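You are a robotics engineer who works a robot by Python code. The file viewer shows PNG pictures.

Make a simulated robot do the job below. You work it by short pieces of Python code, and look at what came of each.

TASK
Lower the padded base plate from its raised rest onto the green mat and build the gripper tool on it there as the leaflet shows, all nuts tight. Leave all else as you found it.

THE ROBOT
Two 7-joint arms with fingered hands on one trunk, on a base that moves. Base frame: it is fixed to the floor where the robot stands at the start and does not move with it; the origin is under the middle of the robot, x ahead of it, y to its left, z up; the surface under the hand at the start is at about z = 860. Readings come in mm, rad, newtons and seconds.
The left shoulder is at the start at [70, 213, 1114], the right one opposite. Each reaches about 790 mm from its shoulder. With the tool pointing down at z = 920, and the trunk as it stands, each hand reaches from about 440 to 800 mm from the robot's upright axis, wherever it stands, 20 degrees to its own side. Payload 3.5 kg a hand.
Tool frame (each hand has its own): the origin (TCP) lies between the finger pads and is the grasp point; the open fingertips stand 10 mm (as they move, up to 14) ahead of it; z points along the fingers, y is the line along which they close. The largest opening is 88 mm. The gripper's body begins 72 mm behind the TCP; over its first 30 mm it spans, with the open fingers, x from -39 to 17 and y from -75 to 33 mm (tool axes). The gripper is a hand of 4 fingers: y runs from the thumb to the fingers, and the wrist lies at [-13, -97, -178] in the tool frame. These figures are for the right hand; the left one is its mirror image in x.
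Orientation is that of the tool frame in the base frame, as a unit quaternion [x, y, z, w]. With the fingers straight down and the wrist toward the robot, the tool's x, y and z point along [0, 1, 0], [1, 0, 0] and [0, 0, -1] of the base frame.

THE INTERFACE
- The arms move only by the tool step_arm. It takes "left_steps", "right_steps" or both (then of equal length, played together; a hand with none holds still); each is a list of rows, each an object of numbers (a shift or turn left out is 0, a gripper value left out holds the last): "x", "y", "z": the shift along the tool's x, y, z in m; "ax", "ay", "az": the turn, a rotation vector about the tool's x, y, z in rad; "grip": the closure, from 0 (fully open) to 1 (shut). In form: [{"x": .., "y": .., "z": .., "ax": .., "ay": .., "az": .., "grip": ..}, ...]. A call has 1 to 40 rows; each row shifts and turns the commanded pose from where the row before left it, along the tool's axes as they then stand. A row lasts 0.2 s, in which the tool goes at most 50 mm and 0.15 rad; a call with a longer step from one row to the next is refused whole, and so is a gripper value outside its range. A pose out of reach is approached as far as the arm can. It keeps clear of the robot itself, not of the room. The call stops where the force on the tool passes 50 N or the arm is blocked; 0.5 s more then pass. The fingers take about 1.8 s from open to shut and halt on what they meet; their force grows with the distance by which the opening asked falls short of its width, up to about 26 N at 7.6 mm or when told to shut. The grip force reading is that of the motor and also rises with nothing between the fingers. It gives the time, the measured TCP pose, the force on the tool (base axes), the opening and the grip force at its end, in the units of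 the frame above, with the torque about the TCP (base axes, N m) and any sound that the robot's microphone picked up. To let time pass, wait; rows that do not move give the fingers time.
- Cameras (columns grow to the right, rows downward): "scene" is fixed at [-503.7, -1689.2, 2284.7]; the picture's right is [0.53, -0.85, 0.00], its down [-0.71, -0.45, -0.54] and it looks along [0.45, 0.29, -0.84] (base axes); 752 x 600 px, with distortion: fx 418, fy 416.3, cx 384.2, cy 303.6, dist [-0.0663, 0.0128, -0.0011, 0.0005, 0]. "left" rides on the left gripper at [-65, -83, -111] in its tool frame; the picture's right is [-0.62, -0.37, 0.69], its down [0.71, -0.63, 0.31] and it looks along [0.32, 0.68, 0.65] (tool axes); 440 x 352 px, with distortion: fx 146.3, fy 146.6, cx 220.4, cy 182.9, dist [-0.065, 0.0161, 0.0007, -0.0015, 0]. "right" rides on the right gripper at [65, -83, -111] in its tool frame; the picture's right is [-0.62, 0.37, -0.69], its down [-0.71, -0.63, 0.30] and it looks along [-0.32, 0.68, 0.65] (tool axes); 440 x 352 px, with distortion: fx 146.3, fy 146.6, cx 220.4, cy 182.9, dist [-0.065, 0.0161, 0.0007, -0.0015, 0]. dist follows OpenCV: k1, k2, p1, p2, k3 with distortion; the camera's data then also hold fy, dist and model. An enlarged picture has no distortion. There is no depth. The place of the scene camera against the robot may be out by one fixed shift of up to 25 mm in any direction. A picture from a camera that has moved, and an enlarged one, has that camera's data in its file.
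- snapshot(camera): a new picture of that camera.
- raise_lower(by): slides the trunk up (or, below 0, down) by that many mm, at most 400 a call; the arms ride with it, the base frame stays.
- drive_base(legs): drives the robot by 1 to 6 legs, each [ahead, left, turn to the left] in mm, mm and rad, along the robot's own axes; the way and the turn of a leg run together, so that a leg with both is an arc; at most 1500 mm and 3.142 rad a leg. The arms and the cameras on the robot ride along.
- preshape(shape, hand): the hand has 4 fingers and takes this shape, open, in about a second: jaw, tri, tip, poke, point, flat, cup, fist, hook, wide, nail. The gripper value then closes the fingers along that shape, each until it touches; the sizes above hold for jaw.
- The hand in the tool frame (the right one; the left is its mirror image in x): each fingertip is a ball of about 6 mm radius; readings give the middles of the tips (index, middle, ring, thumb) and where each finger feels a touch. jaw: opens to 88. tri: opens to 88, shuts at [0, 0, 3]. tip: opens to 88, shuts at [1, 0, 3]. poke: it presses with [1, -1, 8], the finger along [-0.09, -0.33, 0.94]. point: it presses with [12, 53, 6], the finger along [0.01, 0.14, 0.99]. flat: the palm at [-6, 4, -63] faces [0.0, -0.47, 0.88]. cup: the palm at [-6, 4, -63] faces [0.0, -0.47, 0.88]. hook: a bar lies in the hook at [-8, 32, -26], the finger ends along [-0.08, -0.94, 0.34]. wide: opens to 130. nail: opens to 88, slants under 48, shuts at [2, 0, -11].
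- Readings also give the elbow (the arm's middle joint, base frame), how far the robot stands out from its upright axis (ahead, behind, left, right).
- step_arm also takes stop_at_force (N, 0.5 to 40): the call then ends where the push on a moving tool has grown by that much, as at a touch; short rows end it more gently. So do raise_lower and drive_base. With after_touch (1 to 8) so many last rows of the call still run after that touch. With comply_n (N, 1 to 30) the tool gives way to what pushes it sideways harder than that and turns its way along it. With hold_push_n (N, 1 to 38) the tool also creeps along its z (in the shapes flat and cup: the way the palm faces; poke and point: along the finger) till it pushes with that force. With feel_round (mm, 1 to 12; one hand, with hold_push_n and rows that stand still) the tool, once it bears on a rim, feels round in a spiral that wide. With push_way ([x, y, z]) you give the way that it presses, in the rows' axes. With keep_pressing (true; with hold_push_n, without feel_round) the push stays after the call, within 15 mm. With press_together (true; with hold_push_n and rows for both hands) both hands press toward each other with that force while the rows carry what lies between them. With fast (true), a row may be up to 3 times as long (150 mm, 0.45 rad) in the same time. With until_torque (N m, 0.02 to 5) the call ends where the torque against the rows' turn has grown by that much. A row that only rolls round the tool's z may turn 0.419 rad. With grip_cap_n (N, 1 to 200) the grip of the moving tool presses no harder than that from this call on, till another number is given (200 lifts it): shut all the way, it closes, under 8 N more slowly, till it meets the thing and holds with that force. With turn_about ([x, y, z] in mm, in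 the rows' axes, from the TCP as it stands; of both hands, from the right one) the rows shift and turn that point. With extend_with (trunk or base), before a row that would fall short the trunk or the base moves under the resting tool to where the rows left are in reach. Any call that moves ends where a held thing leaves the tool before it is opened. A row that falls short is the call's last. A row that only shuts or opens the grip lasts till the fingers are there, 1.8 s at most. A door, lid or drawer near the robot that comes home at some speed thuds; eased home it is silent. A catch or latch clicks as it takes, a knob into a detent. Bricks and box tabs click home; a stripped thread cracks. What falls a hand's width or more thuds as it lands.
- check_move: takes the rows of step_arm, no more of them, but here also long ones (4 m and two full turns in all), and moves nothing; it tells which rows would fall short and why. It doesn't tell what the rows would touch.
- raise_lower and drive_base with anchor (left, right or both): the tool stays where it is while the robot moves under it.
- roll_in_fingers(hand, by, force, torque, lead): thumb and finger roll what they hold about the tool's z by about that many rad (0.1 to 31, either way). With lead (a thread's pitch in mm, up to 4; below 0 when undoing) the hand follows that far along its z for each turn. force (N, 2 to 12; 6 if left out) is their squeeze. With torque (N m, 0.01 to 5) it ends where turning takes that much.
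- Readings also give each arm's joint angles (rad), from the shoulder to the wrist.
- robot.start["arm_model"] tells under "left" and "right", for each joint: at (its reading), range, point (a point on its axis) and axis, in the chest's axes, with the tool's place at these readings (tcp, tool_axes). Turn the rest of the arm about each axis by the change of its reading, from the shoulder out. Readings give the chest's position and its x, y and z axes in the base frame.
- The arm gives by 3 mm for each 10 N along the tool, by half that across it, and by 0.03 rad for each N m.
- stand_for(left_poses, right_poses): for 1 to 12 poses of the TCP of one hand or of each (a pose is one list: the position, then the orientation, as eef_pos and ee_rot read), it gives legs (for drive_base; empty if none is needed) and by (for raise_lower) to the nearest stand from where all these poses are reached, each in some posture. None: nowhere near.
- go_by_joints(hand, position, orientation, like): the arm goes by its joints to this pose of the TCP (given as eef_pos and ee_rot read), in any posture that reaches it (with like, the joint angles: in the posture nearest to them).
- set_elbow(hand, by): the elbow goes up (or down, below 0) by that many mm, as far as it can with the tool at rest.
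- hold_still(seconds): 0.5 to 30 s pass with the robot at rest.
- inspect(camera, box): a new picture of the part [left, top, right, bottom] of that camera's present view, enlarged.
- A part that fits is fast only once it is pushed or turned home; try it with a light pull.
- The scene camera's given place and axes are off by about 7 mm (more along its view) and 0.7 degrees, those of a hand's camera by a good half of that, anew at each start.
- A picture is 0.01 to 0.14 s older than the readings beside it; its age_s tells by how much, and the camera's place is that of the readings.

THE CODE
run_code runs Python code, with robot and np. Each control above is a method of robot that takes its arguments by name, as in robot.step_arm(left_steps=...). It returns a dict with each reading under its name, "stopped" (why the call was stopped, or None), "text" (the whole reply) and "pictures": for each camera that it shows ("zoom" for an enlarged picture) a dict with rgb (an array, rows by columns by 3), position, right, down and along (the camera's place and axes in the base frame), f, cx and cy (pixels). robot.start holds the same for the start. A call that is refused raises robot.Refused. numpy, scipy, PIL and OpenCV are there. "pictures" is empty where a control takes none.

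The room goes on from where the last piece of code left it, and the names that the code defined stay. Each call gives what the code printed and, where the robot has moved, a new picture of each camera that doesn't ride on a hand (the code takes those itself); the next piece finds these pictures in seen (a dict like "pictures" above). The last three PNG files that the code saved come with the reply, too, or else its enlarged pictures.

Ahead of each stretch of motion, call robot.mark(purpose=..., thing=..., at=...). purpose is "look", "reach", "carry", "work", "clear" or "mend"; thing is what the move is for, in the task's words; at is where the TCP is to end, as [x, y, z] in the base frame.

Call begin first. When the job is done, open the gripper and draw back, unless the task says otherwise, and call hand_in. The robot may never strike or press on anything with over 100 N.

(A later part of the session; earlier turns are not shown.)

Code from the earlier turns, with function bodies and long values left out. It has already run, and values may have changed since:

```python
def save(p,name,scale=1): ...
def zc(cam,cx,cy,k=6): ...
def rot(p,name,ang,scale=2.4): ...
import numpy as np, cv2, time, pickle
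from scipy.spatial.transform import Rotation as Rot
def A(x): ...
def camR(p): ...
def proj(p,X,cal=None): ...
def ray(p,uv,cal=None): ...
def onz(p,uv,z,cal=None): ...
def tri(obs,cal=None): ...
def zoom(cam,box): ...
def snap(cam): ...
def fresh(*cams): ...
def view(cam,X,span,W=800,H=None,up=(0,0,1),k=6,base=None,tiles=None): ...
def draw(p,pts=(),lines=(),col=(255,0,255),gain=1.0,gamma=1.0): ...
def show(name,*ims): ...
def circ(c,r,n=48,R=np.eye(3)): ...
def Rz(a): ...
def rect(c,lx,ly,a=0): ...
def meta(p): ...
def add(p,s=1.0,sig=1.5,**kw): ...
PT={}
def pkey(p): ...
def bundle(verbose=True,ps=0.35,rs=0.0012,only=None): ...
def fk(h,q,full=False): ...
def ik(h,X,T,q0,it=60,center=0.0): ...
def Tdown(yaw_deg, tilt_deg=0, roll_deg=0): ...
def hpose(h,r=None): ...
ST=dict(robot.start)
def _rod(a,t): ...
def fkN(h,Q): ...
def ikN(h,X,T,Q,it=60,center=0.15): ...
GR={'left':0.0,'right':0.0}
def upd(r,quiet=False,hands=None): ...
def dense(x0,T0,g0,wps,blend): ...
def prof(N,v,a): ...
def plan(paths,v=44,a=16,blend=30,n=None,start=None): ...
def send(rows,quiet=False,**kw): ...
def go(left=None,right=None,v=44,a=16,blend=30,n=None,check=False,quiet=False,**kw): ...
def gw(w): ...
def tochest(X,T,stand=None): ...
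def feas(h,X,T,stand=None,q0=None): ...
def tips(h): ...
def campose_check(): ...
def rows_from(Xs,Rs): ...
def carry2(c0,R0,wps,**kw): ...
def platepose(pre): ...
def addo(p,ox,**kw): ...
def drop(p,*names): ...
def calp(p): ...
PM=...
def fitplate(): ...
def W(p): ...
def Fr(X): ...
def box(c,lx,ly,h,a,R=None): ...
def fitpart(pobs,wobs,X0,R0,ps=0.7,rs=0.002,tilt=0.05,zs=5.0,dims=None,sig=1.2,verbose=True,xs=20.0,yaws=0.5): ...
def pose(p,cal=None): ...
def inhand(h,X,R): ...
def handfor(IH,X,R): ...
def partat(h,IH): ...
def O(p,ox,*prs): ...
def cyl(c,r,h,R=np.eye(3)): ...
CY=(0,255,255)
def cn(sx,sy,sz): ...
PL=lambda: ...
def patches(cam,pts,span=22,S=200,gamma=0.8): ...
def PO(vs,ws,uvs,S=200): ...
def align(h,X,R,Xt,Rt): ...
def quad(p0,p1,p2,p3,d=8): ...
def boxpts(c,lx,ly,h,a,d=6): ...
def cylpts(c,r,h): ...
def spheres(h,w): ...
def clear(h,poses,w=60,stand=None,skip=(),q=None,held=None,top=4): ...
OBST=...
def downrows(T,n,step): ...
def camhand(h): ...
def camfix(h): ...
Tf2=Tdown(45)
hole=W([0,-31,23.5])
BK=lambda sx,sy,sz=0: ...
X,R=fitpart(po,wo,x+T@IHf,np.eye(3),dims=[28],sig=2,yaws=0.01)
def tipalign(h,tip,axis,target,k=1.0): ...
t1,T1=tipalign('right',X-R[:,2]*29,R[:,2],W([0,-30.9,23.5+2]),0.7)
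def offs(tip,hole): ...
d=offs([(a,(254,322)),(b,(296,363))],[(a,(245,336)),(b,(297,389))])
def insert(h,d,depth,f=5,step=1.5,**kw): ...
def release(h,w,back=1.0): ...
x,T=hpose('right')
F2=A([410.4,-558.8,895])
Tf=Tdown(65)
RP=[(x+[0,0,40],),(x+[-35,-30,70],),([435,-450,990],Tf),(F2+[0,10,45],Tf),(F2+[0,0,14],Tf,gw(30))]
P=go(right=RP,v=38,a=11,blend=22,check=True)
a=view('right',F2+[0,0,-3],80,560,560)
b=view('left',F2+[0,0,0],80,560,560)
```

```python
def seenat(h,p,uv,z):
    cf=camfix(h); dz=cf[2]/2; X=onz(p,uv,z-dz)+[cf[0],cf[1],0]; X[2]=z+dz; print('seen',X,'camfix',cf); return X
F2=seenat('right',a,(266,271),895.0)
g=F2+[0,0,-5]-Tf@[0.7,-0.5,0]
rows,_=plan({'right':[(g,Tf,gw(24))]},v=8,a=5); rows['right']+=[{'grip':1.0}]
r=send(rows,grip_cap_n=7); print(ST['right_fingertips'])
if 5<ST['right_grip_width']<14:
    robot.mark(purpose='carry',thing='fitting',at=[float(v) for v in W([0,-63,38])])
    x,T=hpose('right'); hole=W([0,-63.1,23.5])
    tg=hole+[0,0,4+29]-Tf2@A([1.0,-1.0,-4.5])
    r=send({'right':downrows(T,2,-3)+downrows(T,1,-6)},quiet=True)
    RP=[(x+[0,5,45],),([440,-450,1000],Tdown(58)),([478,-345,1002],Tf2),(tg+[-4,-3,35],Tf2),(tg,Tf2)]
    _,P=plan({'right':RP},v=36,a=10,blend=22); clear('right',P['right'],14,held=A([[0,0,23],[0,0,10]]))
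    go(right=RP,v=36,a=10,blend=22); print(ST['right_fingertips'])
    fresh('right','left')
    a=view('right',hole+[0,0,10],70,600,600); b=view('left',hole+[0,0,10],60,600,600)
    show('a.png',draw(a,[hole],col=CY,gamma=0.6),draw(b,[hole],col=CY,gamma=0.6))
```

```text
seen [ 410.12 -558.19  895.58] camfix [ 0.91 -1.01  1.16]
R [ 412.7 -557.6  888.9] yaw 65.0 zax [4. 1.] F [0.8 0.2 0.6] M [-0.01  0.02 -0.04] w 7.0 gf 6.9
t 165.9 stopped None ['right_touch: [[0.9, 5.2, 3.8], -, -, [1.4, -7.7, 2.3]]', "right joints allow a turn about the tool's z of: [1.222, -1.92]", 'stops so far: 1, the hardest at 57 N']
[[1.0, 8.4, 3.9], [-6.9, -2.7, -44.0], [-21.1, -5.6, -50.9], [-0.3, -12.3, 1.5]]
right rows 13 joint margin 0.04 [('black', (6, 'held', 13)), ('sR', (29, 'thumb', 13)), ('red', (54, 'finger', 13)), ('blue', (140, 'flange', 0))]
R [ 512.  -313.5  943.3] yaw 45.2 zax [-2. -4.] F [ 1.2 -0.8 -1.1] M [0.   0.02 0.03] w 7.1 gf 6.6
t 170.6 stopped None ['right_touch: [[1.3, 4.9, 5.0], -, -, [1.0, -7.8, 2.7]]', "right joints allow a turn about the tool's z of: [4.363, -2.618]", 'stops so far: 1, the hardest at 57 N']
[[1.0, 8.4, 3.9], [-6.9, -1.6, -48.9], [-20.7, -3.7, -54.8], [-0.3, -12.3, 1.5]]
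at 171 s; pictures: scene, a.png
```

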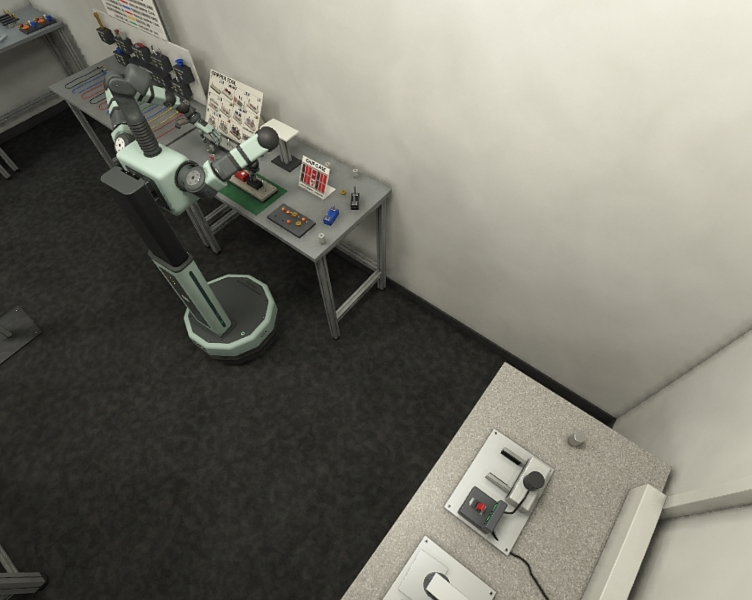

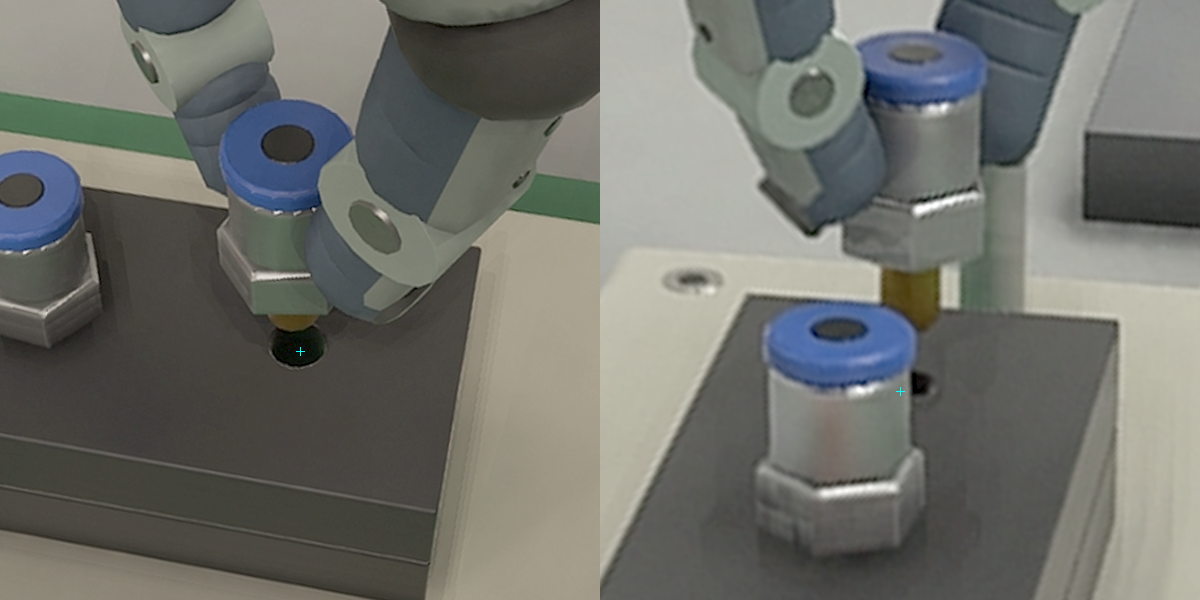

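```python
d=offs([(a,(293,314)),(b,(311,322))],[(a,(298,346)),(b,(303,385))])
robot.mark(purpose='work',thing='fitting',at=[float(v) for v in hpose('right')[0]+[0,0,-14]])
r=insert('right',d,18,f=5)
fresh('left'); b=view('left',hole+[0,0,10],60,400,400); show('a.png',draw(b,[hole],col=CY,gamma=0.6))
```

```text
tip [ -1.06 -62.42  31.64] hole [ -0.21 -62.84  24.38] miss [0.23 0.23] [0.19 0.19] offset [ 0.81 -0.5  -7.25]
R [ 513.4 -315.9  929. ] yaw 45.2 zax [-3. -3.] F [ 0.7 -0.6  2.8] M [0.01 0.01 0.01] w 7.5 gf 7.6
t 174.2 stopped stopped in row 14 (right hand): the force on the tool changed by as much as was asked; the commanded pose now lies on the row's line, as far along as the tool got ['right_touch: [[0.8, 4.9, 4.0], -, -, [0.5, -7.7, 1.6]]', "right joints allow a turn about the tool's z of: [4.363, -2.618]", 'heard: snap', 'stops so far: 1, the hardest at 57 N', "stopped in row 14 (right hand): the force on the tool changed by as much as was asked; the commanded pose now lies on the row's line, as far along as the tool got"]
sank [-1.4  2.4 14.3]
at 174 s; pictures: scene, a.png
```

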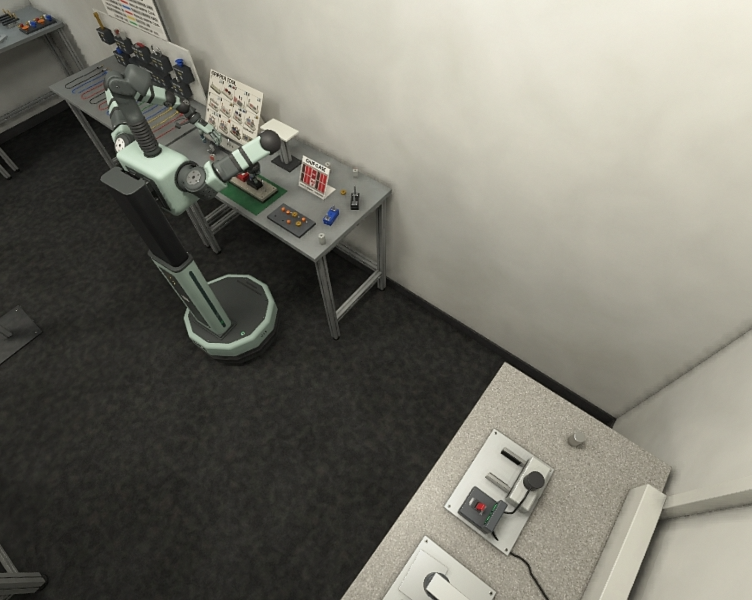

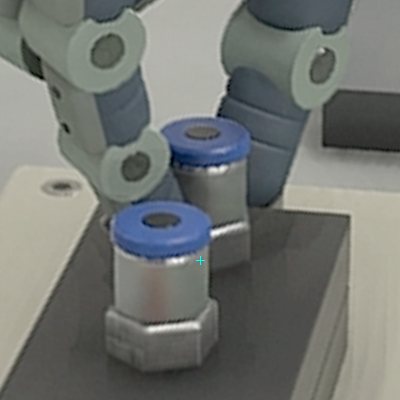

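```python
OBST['fits']=np.concatenate([cylpts(W([0,y,44]),8,20) for y in(-31,-63)])
robot.mark(purpose='clear',thing='fitting',at=[float(v) for v in hpose('right')[0]+[0,0,50]])
release('right',26,0.5)
x,T=hpose('right'); Ts=Tdown(35); s1=PT['sp1']
robot.mark(purpose='reach',thing='spacer',at=[float(v) for v in s1+[0,0,-10]])
RP=[(x+[0,0,45],),(x+[-12,-20,75],),([470,-520,1000],Ts),([420,-750,990],Ts),(s1+[0,0,28],Ts,gw(60))]
P=go(right=RP,v=44,a=13,blend=25,check=True); clear('right',P['right'],28)
go(right=RP,v=44,a=13,blend=25)
upd(robot.preshape(shape='tri',hand='right'),True); GR['right']=0.0; print(ST['right_fingertips'],ST['right_joint angles'])
fresh('right')
a=view('right',s1+[0,0,-5],130,600,600)
show('a.png',draw(a,[s1]+tips('right'),cyl(s1,14,50),col=CY,gamma=0.9))
```

```text
released right 27.5 None [-0.4, -0.9, 0.4]
17 rows every row is in reach
right fingertips at the last pose, as now bent (base frame): [[421.0, -778.0, 934.0], [407.0, -796.0, 977.0], [413.0, -809.0, 984.0], [389.0, -800.0, 934.0]]
right rows 17 joint margin 0.08 [('fits', (4, 'thumb', 1)), ('black', (5, 'finger', 0)), ('sp1', (20, 'thumb', 17)), ('sR', (21, 'thenar', 0))]
R [ 406.1 -788.1  939. ] yaw 34.8 zax [0. 0.] F [ 0.9 -0.3 -0.1] M [ 0.    0.   -0.02] w 59.2 gf 0.1
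t 180.5 stopped None ["right joints allow a turn about the tool's z of: [1.745, -0.349]", 'stops so far: 1, the hardest at 57 N']
[[6.9, 48.7, 2.6], [-7.9, 43.8, 4.0], [-20.7, -5.9, -46.6], [0.1, -50.4, 1.1]] [1.812, 1.88, 1.293, 1.504, 1.133, -0.459, -2.47]
at 182 s; pictures: scene, a.png
```

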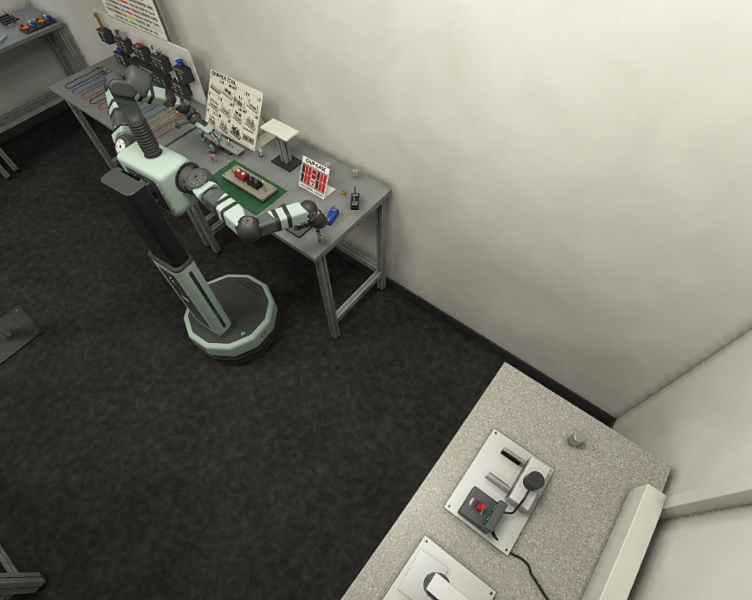

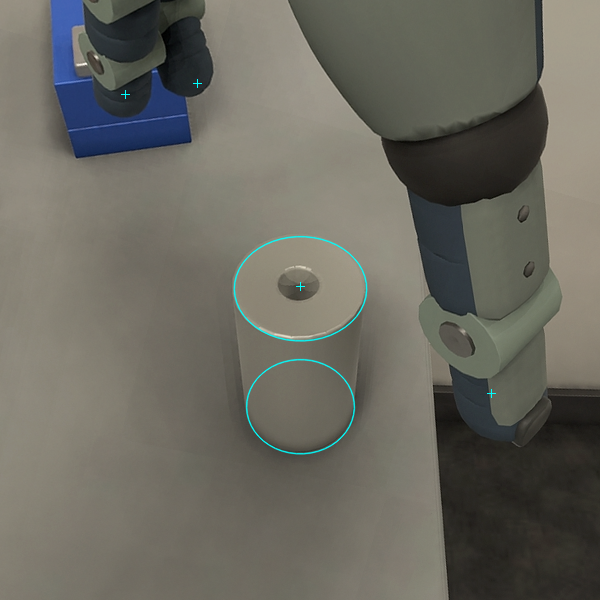

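```python
S1p=seenat('right',a,(298,283),911.3)
g=S1p+[0,0,-11]-Ts@[-0.3,-0.5,0]
rows,_=plan({'right':[(g+[0,0,14],Ts,gw(46)),(g,Ts,gw(40))]},v=9,a=5,blend=5); rows['right']+=[{'grip':1.0}]
r=send(rows,grip_cap_n=10); print(ST['right_fingertips'])
robot.mark(purpose='carry',thing='spacer',at=[float(v) for v in W([0,-122,40])])
x,T=hpose('right')
go(right=[(x+[0,0,25],)],v=12,a=6); print(ST['right_fingertips'])
fresh('right','left'); x,T=hpose('right')
a=view('right',x+[0,0,-12],90,560,560); b=view('left',x+[0,0,-12],110,560,560)
show('a.png',draw(a,[],cyl(x+[0,0,11],14,50),col=CY,gamma=0.9),draw(b,[],cyl(x+[0,0,11],14,50),col=CY,gamma=0.9))
```

```text
seen [ 409.69 -788.61  911.3 ] camfix [0.67 0.52 0.  ]
R [ 408.5 -787.8  898.3] yaw 34.8 zax [0. 0.] F [ 0.4 -0.3 -0.7] M [ 0.03  0.   -0.01] w 22.5 gf 6.7
t 184.6 stopped None ['right_touch: [[5.5, 11.3, 2.8], [-6.3, 10.8, 2.5], -, [-2.2, -15.1, 1.8]]', "right joints allow a turn about the tool's z of: [1.92, -0.349]", 'stops so far: 1, the hardest at 57 N']
[[6.9, 15.4, 3.2], [-6.7, 14.8, 2.9], [-20.3, -7.1, -47.4], [0.1, -18.6, 2.5]]
R [ 407.2 -788.1  923.4] yaw 34.8 zax [0. 0.] F [ 0.1  0.1 -0.8] M [ 0.06  0.   -0.04] w 20.2 gf 9.8
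t 185.9 stopped None ['right_touch: [[6.4, 10.9, 2.8], [-6.0, 11.3, 2.3], -, [-0.9, -13.5, 1.8]]', "right joints allow a turn about the tool's z of: [1.92, -0.349]", 'stops so far: 1, the hardest at 57 N']
[[6.9, 14.0, 2.9], [-8.3, 15.3, 2.4], [-21.4, -3.6, -54.0], [0.3, -18.1, 2.8]]
at 186 s; pictures: scene, a.png
```

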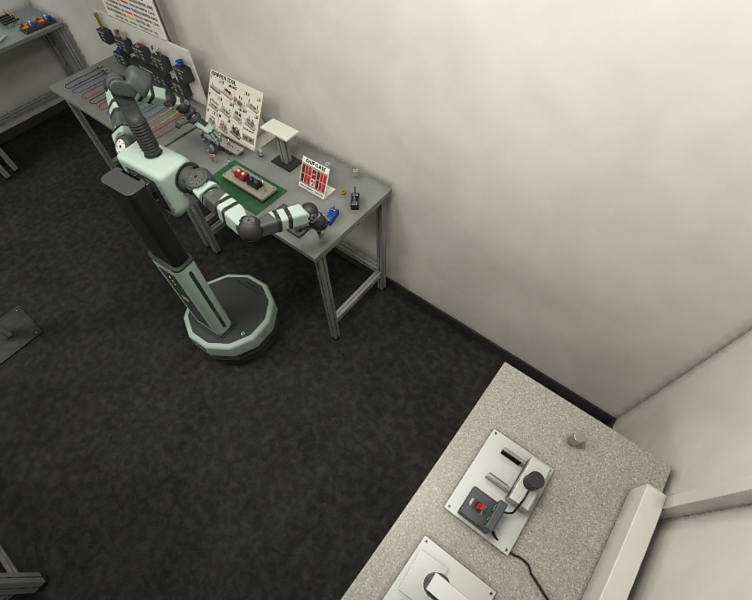

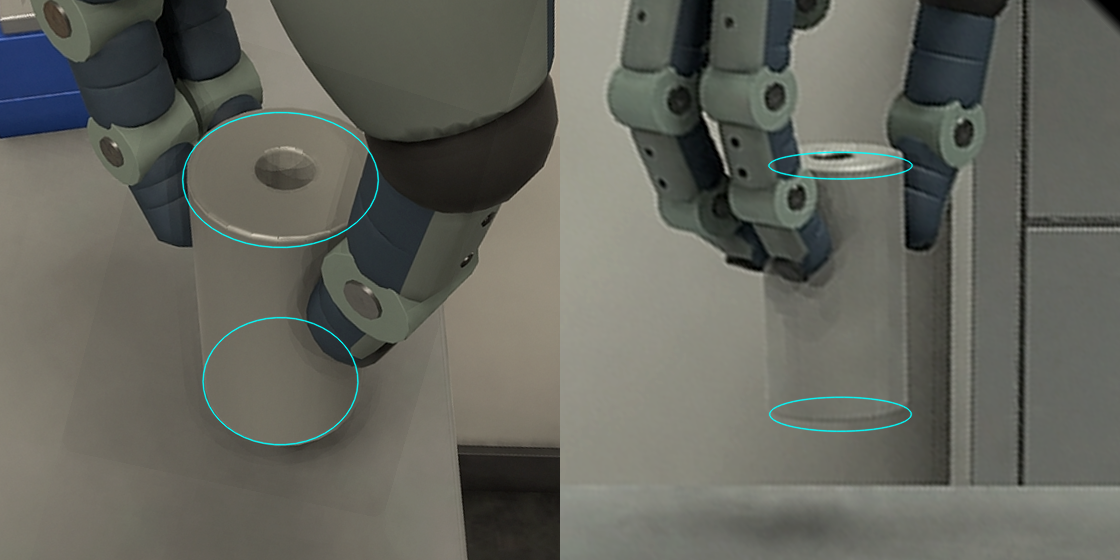

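```python
IHs=A([0,-1.3,-13]); Ts2=Tdown(45); st=W(PM['sR'])
tg=st+[0,0,5+50]-Ts2@IHs
RP=[(x+[5,10,50],),([455,-600,1020],Ts2),(tg+[-8,-40,22],Ts2),(tg+[0,0,16],),(tg,)]
P=go(right=RP,v=40,a=10,blend=22,check=True); clear('right',P['right'],28,held=cylpts([0,0,37],14,50)[:,:]*[1,1,1])
go(right=RP,v=40,a=10,blend=22); print(ST['right_fingertips'])
fresh('right','left'); x,T=hpose('right')
a=view('right',st+[0,0,15],100,700,700); b=view('left',st+[0,0,15],100,700,700)
show('a.png',draw(a,[st],[A([st,st-[0,0,73]])],col=CY,gamma=0.9),draw(b,[st],col=CY,gamma=0.9))
```

```text
16 rows every row is in reach
right fingertips at the last pose, as now bent (base frame): [[512.0, -358.0, 1004.0], [523.0, -368.0, 1004.0], [519.0, -391.0, 1061.0], [494.0, -386.0, 1005.0]]
right rows 16 joint margin 0.14 [('sp1', (1, 'held', 2)), ('sR', (5, 'held', 16)), ('fits', (50, 'held', 16)), ('black', (60, 'held', 16))]
R [ 507.  -372.  1008.1] yaw 45.1 zax [-6.  0.] F [-0.2 -0.3 -0.5] M [-0.03  0.    0.  ] w 20.2 gf 9.8
t 190.3 stopped None ['right_touch: [[6.6, 9.5, 3.5], [-6.0, 11.6, 3.2], -, [-1.6, -14.4, 2.0]]', "right joints allow a turn about the tool's z of: [4.363, -2.618]", 'stops so far: 1, the hardest at 57 N']
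[[7.1, 13.4, 2.7], [-7.1, 14.1, 3.6], [-21.3, -3.6, -55.0], [0.3, -18.1, 2.8]]
at 190 s; pictures: scene, a.png
```

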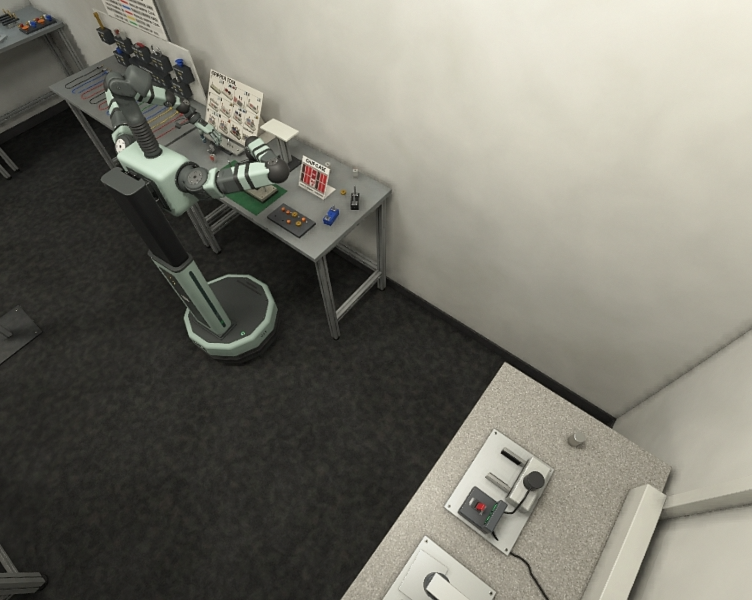

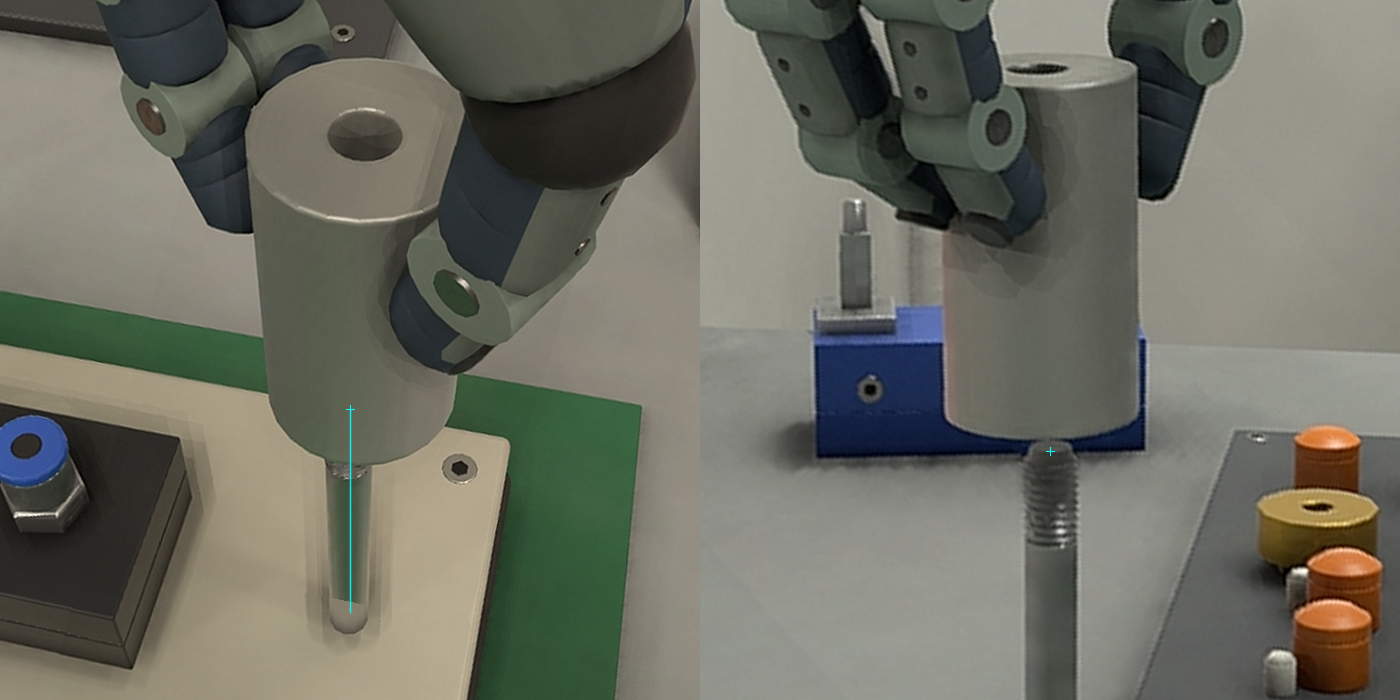

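```python
d=offs([(a,(362,387)),(b,(342,413))],[(a,(348.5,407)),(b,(351,446))])
top,_=tri([(a,(365,135)),(b,(339,68))]); bot,_=tri([(a,(362,387)),(b,(342,413))]); ax=(top-bot)/np.linalg.norm(top-bot); print(ax*1000,np.linalg.norm(top-bot))
robot.mark(purpose='carry',thing='spacer',at=[float(v) for v in W([0,-122,37])])
r=insert('right',d,15,f=5,step=3)
fresh('left'); b=view('left',st+[0,0,5],100,400,400); show('a.png',b)
```

```text
tip [   1.23 -123.62   78.5 ] hole [  -0.19 -121.81   74.26] miss [0.23 0.23] [0.02 0.02] offset [-1.26  1.93 -4.24]
[  9.3    2.61 999.95] 50.33289340390407
R [ 506.1 -371.1  992.7] yaw 45.1 zax [-6.  0.] F [-0.4  0.9 -0.5] M [0.   0.01 0.02] w 20.2 gf 10.0
t 192.1 stopped None ['right_touch: [[5.9, 9.2, 2.9], [-5.7, 11.6, 3.2], -, [0.1, -14.1, 1.7]]', "right joints allow a turn about the tool's z of: [4.363, -2.618]", 'stops so far: 1, the hardest at 57 N']
sank [ 0.9 -0.9 15.4]
at 192 s; pictures: scene, a.png
```

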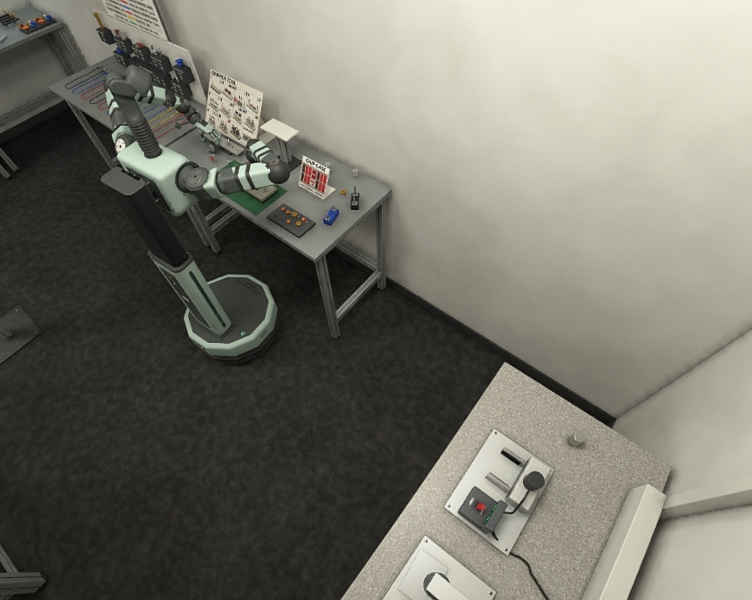

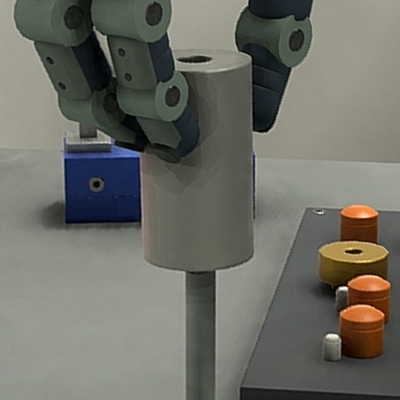

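```python
x,T=hpose('right')
r=send({'right':downrows(T,11,5)+downrows(T,6,2)},stop_at_force=6); print(Fr(hpose('right')[0]))
if Fr(hpose('right')[0])[2]<40:
    robot.mark(purpose='clear',thing='spacer',at=[float(v) for v in hpose('right')[0]+[0,0,70]])
    release('right',48)
    OBST['sR']=np.concatenate([cylpts(W(PM['sR']),4,25),cylpts(W([0,-122,50]),14,50)]); OBST.pop('sp1')
    x,T=hpose('right'); s2=PT['sp2']
    robot.mark(purpose='reach',thing='spacer',at=[float(v) for v in s2+[0,0,-11]])
    go(right=[(x+[0,0,55],),([535,-375,1045],Tdown(70))],v=40,a=12,blend=22)
    fresh('left'); b=view('left',W([0,-100,35]),130,500,500); show('a.png',draw(b,[],cyl(W([0,-122,50]),14,50),col=CY))
    x,T=hpose('right'); Tb=Tdown(88); xs=x+[91,-140,0]; sB=(190,-381,0,1222)
    RP=[([720,-535,1050],Tb),(s2+[-4,-4,135],Tb),(s2+[0,0,70],Tb),(s2+[0,0,22],Tb,gw(56))]
    clear('right',([x+(xs-x)*k for k in np.linspace(0,1,6)],[T]*6),48,sB)
    _,P=plan({'right':RP+[(s2+[0,0,-11],)]},start={'right':(xs,T)},v=20); clear('right',P['right'],56,sB,skip=('sp2',))
```

```text
R [ 504.8 -371.5  928.4] yaw 45.1 zax [-6.  0.] F [-1.1  0.7  0.5] M [ 0.02 -0.02 -0.02] w 19.1 gf 9.7
t 196.6 stopped stopped in row 17 (right hand): the force on the tool changed by as much as was asked; the commanded pose now lies on the row's line, as far along as the tool got ['right_touch: [[5.6, 9.7, 3.0], [-6.2, 11.4, 3.6], -, [-2.1, -15.1, 2.3]]', "right joints allow a turn about the tool's z of: [0.524, -2.618]", 'stops so far: 1, the hardest at 57 N', "stopped in row 17 (right hand): the force on the tool changed by as much as was asked; the commanded pose now lies on the row's line, as far along as the tool got"]
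[   0.15 -119.85   37.12]
released right 47.6 None [-0.2, 0.2, 0.0]
R [ 533.6 -375.3 1046.5] yaw 70.1 zax [ 4. -3.] F [ 0.9 -0.3 -0.9] M [-0.01 -0.01 -0.01] w 47.3 gf 0.0
t 200.4 stopped None ["right joints allow a turn about the tool's z of: [4.887, -2.269]", 'stops so far: 1, the hardest at 57 N']
right rows 5 joint margin 0.17 [('card', (60, 'finger', 5)), ('shelf', (74, 'finger', 3)), ('sR', (79, 'thumb', 0)), ('fits', (108, 'finger', 0))]
right rows 18 joint margin 0.44 [('card', (20, 'camera', 18)), ('wall', (49, 'wrist', 18)), ('shelf', (80, 'finger', 12)), ('pad2', (86, 'thumb', 18))]
at 200 s; pictures: scene, a.png
```

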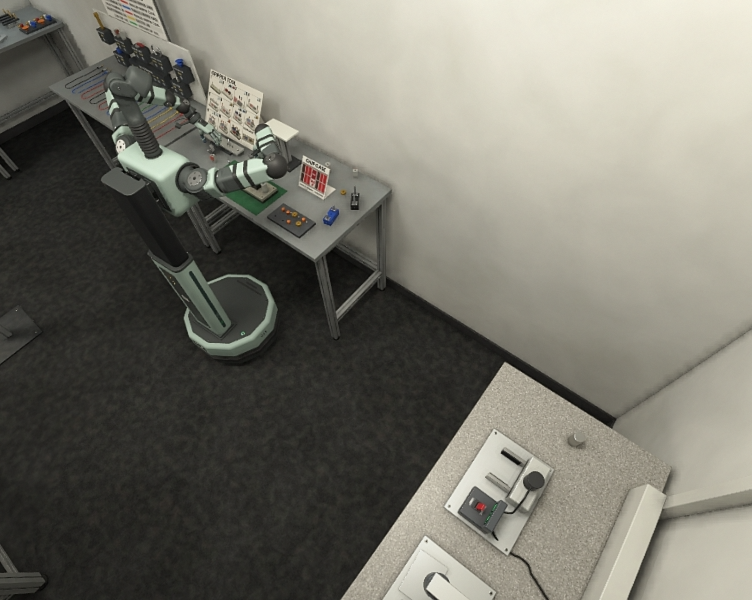

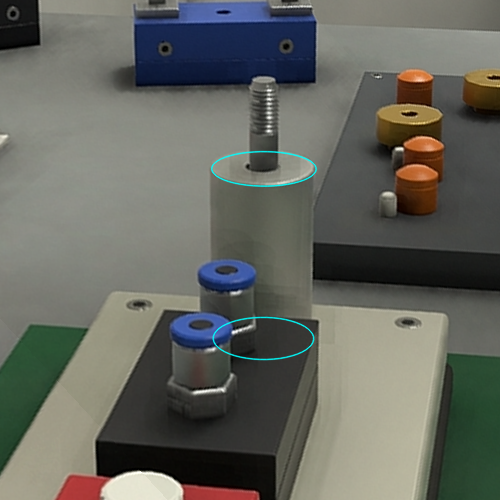

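```python
upd(robot.drive_base(legs=[[91,-140,0]],anchor='left'),True); print(ST['robot x, y, heading'],ST['stopped'])
Tb=Tdown(94)
RP=[([720,-535,1050],Tb),(s2+[-4,-4,135],Tb),(s2+[0,0,70],Tb),(s2+[0,0,22],Tb,gw(50))]
rows,P=plan({'right':RP+[(s2+[0,0,-11],)]},v=38,a=11); txt=robot.check_move(right_steps=rows['right'])['text']; print(txt[:150]); clear('right',P['right'],56,skip=('sp2',))
if txt.startswith('every row'):
    go(right=RP,v=38,a=11)
    fresh('right'); a=view('right',s2+[0,0,-5],130,500,500)
    show('a.png',draw(a,[s2]+tips('right'),cyl(s2,14,50),col=CY,gamma=0.9))
```

```text
[190.8, -376.6, -0.002] None
every row is in reach
right fingertips at the last pose, as now bent (base frame): [[799.0, -495.0, 896.0], [813.0, -495.0, 896.0], [830.0, -529.0, 94
right rows 13 joint margin 0.33 [('card', (29, 'camera', 13)), ('wall', (39, 'wrist', 12)), ('shelf', (80, 'finger', 8)), ('pad2', (84, 'thumb', 13))]
R [ 809.6 -525.8  933.3] yaw 93.9 zax [0. 0.] F [0.1 0.1 0.4] M [ 0.    0.01 -0.01] w 48.8 gf 0.1
t 207.7 stopped None ["right joints allow a turn about the tool's z of: [2.793, 0.0]", 'stops so far: 1, the hardest at 57 N']
at 208 s; pictures: scene, a.png
```

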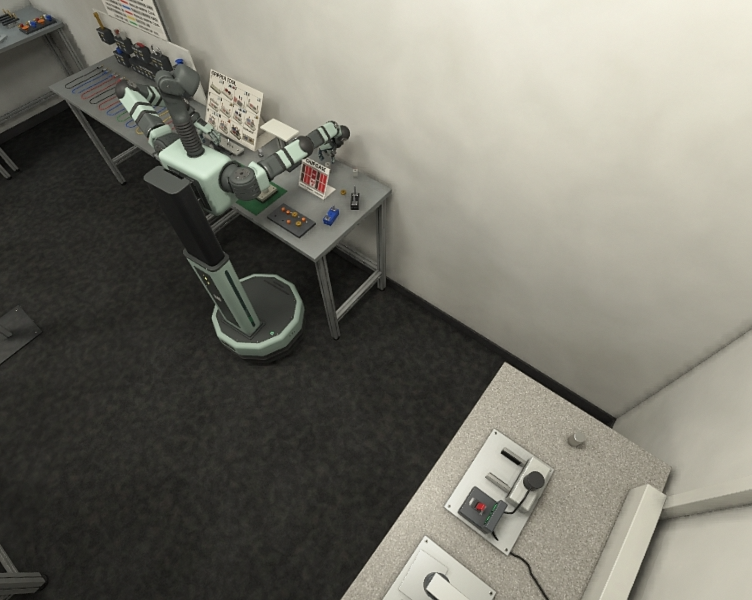

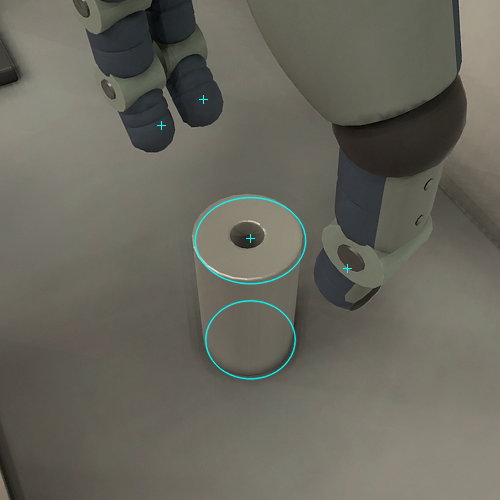

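```python
S2p=seenat('right',a,(248,235),911.3)
g=S2p+[0,0,-11]-Tb@[-0.3,-0.5,0]
rows,_=plan({'right':[(g+[0,0,14],Tb,gw(44)),(g,Tb,gw(40))]},v=9,a=5,blend=5); rows['right']+=[{'grip':1.0}]
r=send(rows,grip_cap_n=10); print(ST['right_fingertips'])
x,T=hpose('right'); IHs=A([0,-1.5,x[2]-911.3]); held=cylpts([0,0,38],14,50)
if not ST['stopped'] and 17<ST['right_grip_width']<28:
    OBST.pop('sp2')
    robot.mark(purpose='carry',thing='spacer',at=[float(v) for v in W([0,122,38])])
    RP=[(x+[0,0,110],),([775,-520,1085],Tdown(88)),([690,-490,1082],Tdown(75)),([610,-400,1060],Tdown(60))]
    _,P=plan({'right':RP},v=38,a=9); clear('right',P['right'],28,held=held)
    e=P['right'][0][-1]; clear('right',([e+A([-91,150,0])*k for k in np.linspace(0,1,6)],[Tdown(60)]*6),28,held=held)
```

```text
seen [ 810.49 -524.1   911.1 ] camfix [ 1.89 -0.2  -0.4 ]
R [ 809.6 -522.8  898.8] yaw 93.9 zax [ 0. -2.] F [-0.4 -0.2  0.5] M [0.01 0.   0.  ] w 20.4 gf 10.5
t 211.2 stopped None ['right_touch: [[7.1, 11.8, 3.0], [-4.8, 11.2, 3.3], -, [0.3, -14.2, 1.6]]', "right joints allow a turn about the tool's z of: [2.618, 0.0]", 'stops so far: 1, the hardest at 57 N']
[[6.5, 13.9, 2.6], [-6.5, 14.1, 2.9], [-20.5, -6.2, -52.0], [-0.7, -18.0, 1.6]]
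right rows 15 joint margin 0.32 [('card', (29, 'camera', 0)), ('shelf', (34, 'finger', 12)), ('wall', (38, 'wrist', 1)), ('pad2', (87, 'thenar', 0))]
right rows 5 joint margin 0.34 [('shelf', (43, 'finger', 0)), ('sR', (82, 'held', 2)), ('fits', (87, 'held', 4)), ('red', (96, 'held', 5))]
at 211 s; pictures: scene
```

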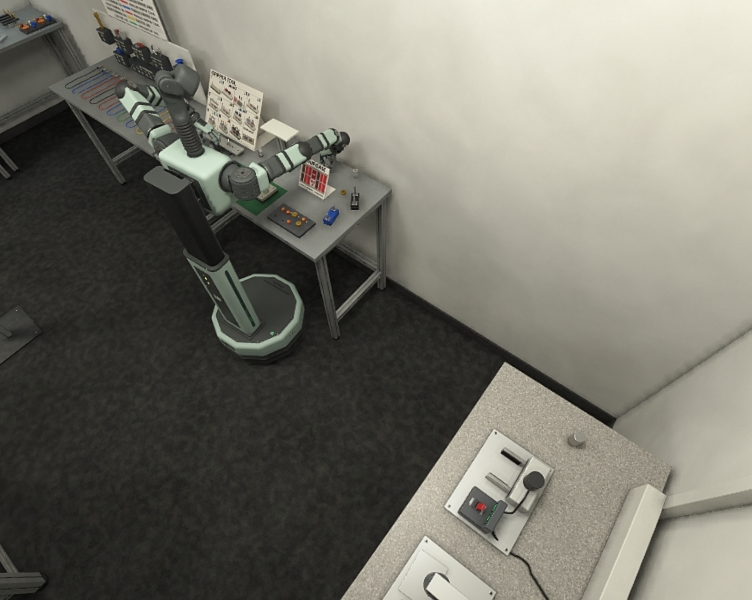

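```python
go(right=RP,v=36,a=9,quiet=True)
if not ST['stopped']:
    upd(robot.drive_base(legs=[[-91,150,0]],anchor='left'),True); print(ST['robot x, y, heading'],ST['stopped'])
    st=W(PM['sL']); Ts2=Tdown(48); tg=st+[0,0,5+50]-Ts2@IHs
    RP=[(tg+[-2,-25,30],Ts2),(tg+[0,0,16],),(tg,)]
    rows,P=plan({'right':RP},v=30,a=9,blend=15); txt=robot.check_move(right_steps=rows['right'])['text']; print(txt[:100])
    if txt.startswith('every row'):
        send(rows); print(ST['right_fingertips'])
        fresh('right','left'); x,T=hpose('right')
        a=view('right',st+[0,0,15],100,700,700); b=view('left',st+[0,0,15],100,700,700)
        show('a.png',draw(a,[st],[A([st,st-[0,0,73]])],col=CY,gamma=0.9),draw(b,[st],col=CY,gamma=0.9))
```

```text
[98.4, -227.0, -0.005] None
every row is in reach
right fingertips at the last pose, as now bent (base frame): [[530.0, -113.0, 
R [ 526.3 -129.6 1007.3] yaw 48.2 zax [1. 2.] F [-0.2  0.3 -0.9] M [ 0.02  0.   -0.01] w 19.3 gf 10.6
t 221.6 stopped None ['right_touch: [[5.2, 11.7, 4.6], [-5.4, 10.6, 4.0], -, [1.0, -14.6, 2.6]]', "right joints allow a turn about the tool's z of: [1.047, -2.094]", 'stops so far: 1, the hardest at 57 N']
[[6.9, 14.8, 4.0], [-6.3, 14.3, 2.9], [-21.4, -2.8, -55.0], [-0.5, -18.2, 1.1]]
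at 222 s; pictures: scene, a.png
```

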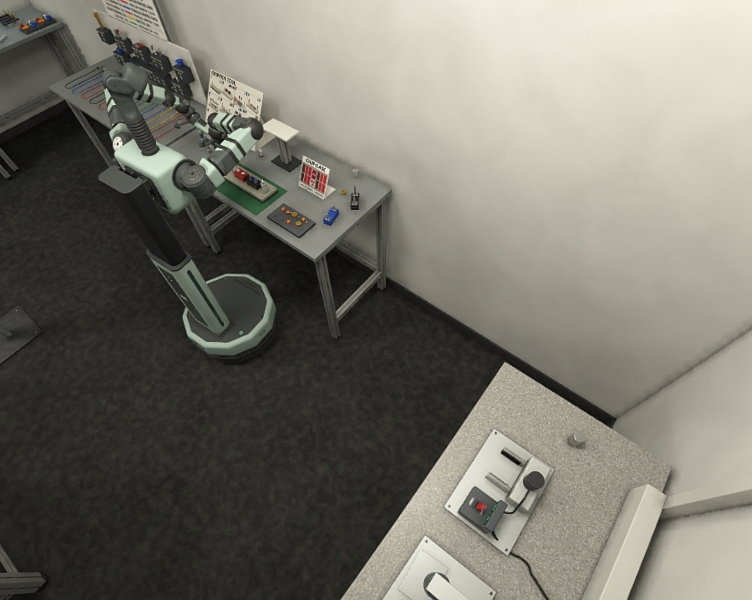

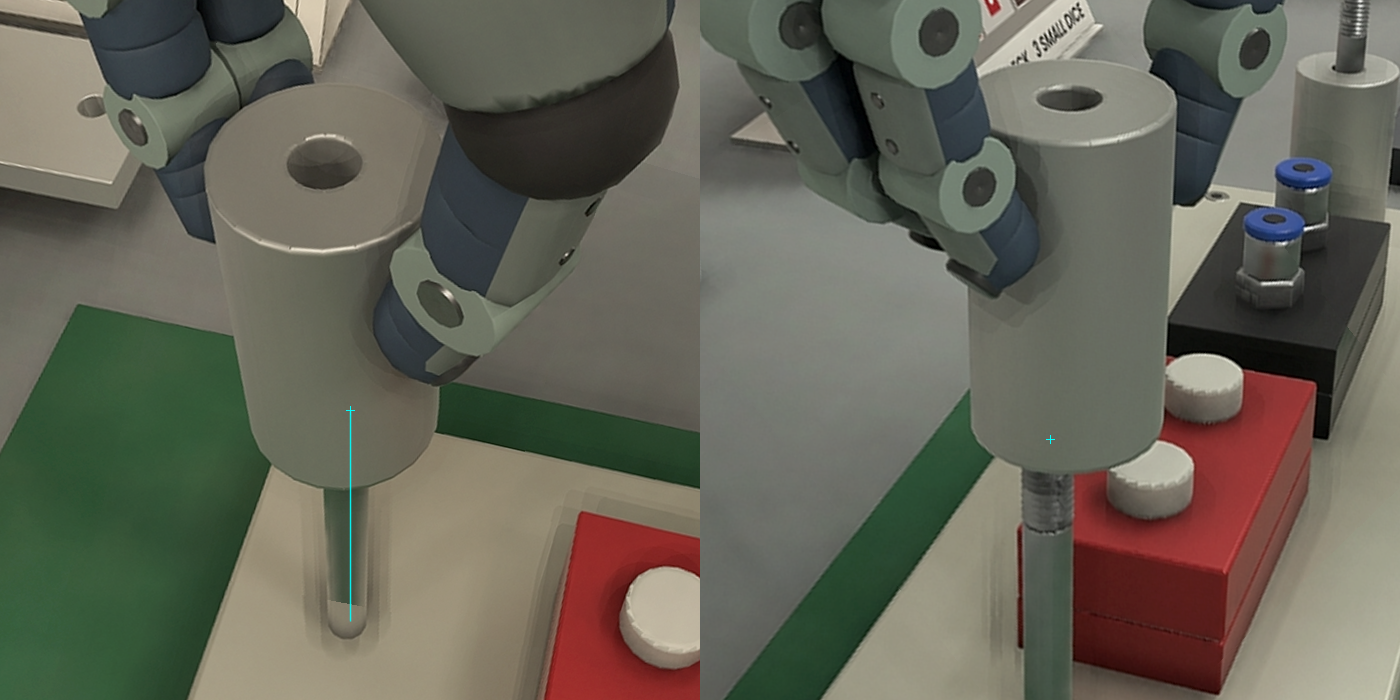

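```python
d=offs([(a,(344,413)),(b,(367.5,425))],[(a,(346,411)),(b,(347,436))])
top,_=tri([(a,(324,161)),(b,(369,98))]); bot,_=tri([(a,(344,413)),(b,(367.5,425))]); ax=(top-bot)/np.linalg.norm(top-bot); print(ax*1000,np.linalg.norm(top-bot))
t1,T1=tipalign('right',bot,ax,bot+d+[0,0,2.5],0.85)
go(right=[(t1,T1)],v=4,a=4)
fresh('right','left')
a=view('right',st+[0,0,15],100,600,600); b=view('left',st+[0,0,15],100,600,600)
show('a.png',draw(a,[st],[A([st,st-[0,0,73]])],col=CY,gamma=0.9),draw(b,[st],col=CY,gamma=0.9))
```

```text
tip [ -2.78 122.19  76.63] hole [ -0.07 122.48  74.03] miss [0.02 0.02] [0.45 0.45] offset [ 2.73  0.04 -2.6 ]
[ -8.56  40.76 999.13] 51.12293105963945
R [ 529.3 -130.8 1006.8] yaw 48.2 zax [-6. 28.] F [-0.5  0.5 -0.6] M [ 0.   -0.02  0.  ] w 19.1 gf 9.9
t 222.9 stopped None ['right_touch: [[6.4, 12.3, 4.2], [-5.3, 10.6, 2.9], -, [2.1, -14.0, 3.4]]', "right joints allow a turn about the tool's z of: [1.047, -2.094]", 'stops so far: 1, the hardest at 57 N']
at 223 s; pictures: scene, a.png
```

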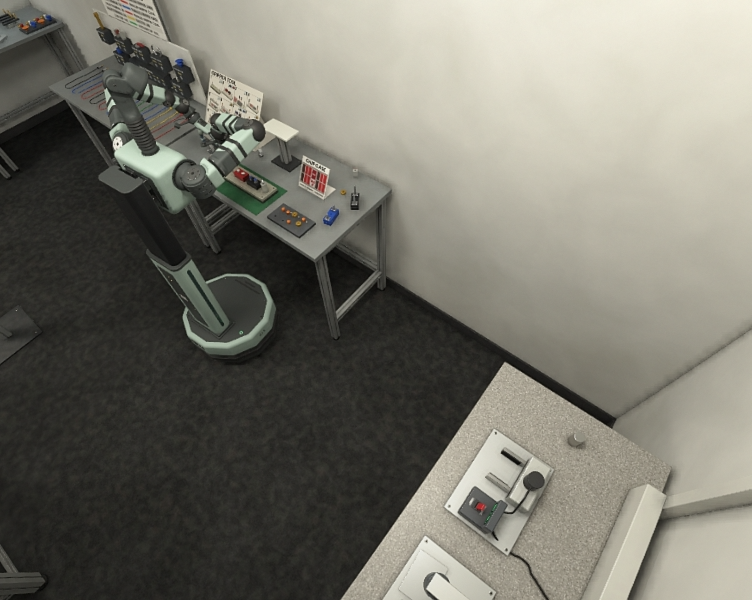

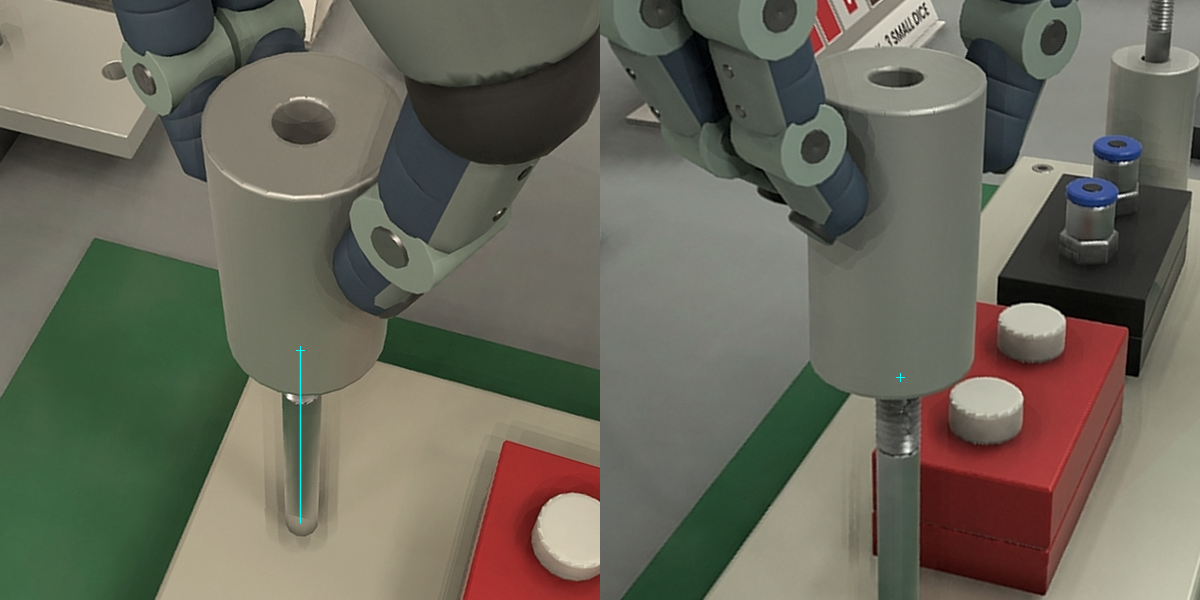

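```python
d=offs([(a,(306,330)),(b,(292.5,358))],[(a,(302,347)),(b,(298,373))])
x,T=hpose('right'); dd=T.T@A([d[0],d[1],0])/1000*0.8
rows=[dict(x=float(dd[0]),y=float(dd[1]),z=float(dd[2])),{}]+downrows(T,3,2.5)+downrows(T,13,5)+downrows(T,5,2)
r=send({'right':rows},stop_at_force=6); print(Fr(hpose('right')[0]))
fresh('left'); b=view('left',W([0,122,35]),130,400,400); show('a.png',draw(b,[],cyl(W([0,122,50]),14,50),col=CY))
```

```text
tip [  1.8  121.59  76.9 ] hole [  0.44 121.77  73.99] miss [0.36 0.36] [0.01 0.01] offset [-1.34  0.3  -2.91]
R [ 529.2 -129.1  929.1] yaw 48.2 zax [-6. 28.] F [ 3.2 -1.3  2.1] M [ 0.    0.01 -0.01] w 20.1 gf 10.1
t 228.2 stopped stopped in row 23 (right hand): the force on the tool changed by as much as was asked; the commanded pose now lies on the row's line, as far along as the tool got ['right_touch: [[6.2, 11.1, 2.9], [-6.5, 10.3, 2.8], -, [1.2, -13.8, 2.2]]', "right joints allow a turn about the tool's z of: [1.047, -2.094]", 'stops so far: 1, the hardest at 57 N', "stopped in row 23 (right hand): the force on the tool changed by as much as was asked; the commanded pose now lies on the row's line, as far along as the tool got"]
[  2.67 123.76  37.82]
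at 228 s; pictures: scene, a.png
```

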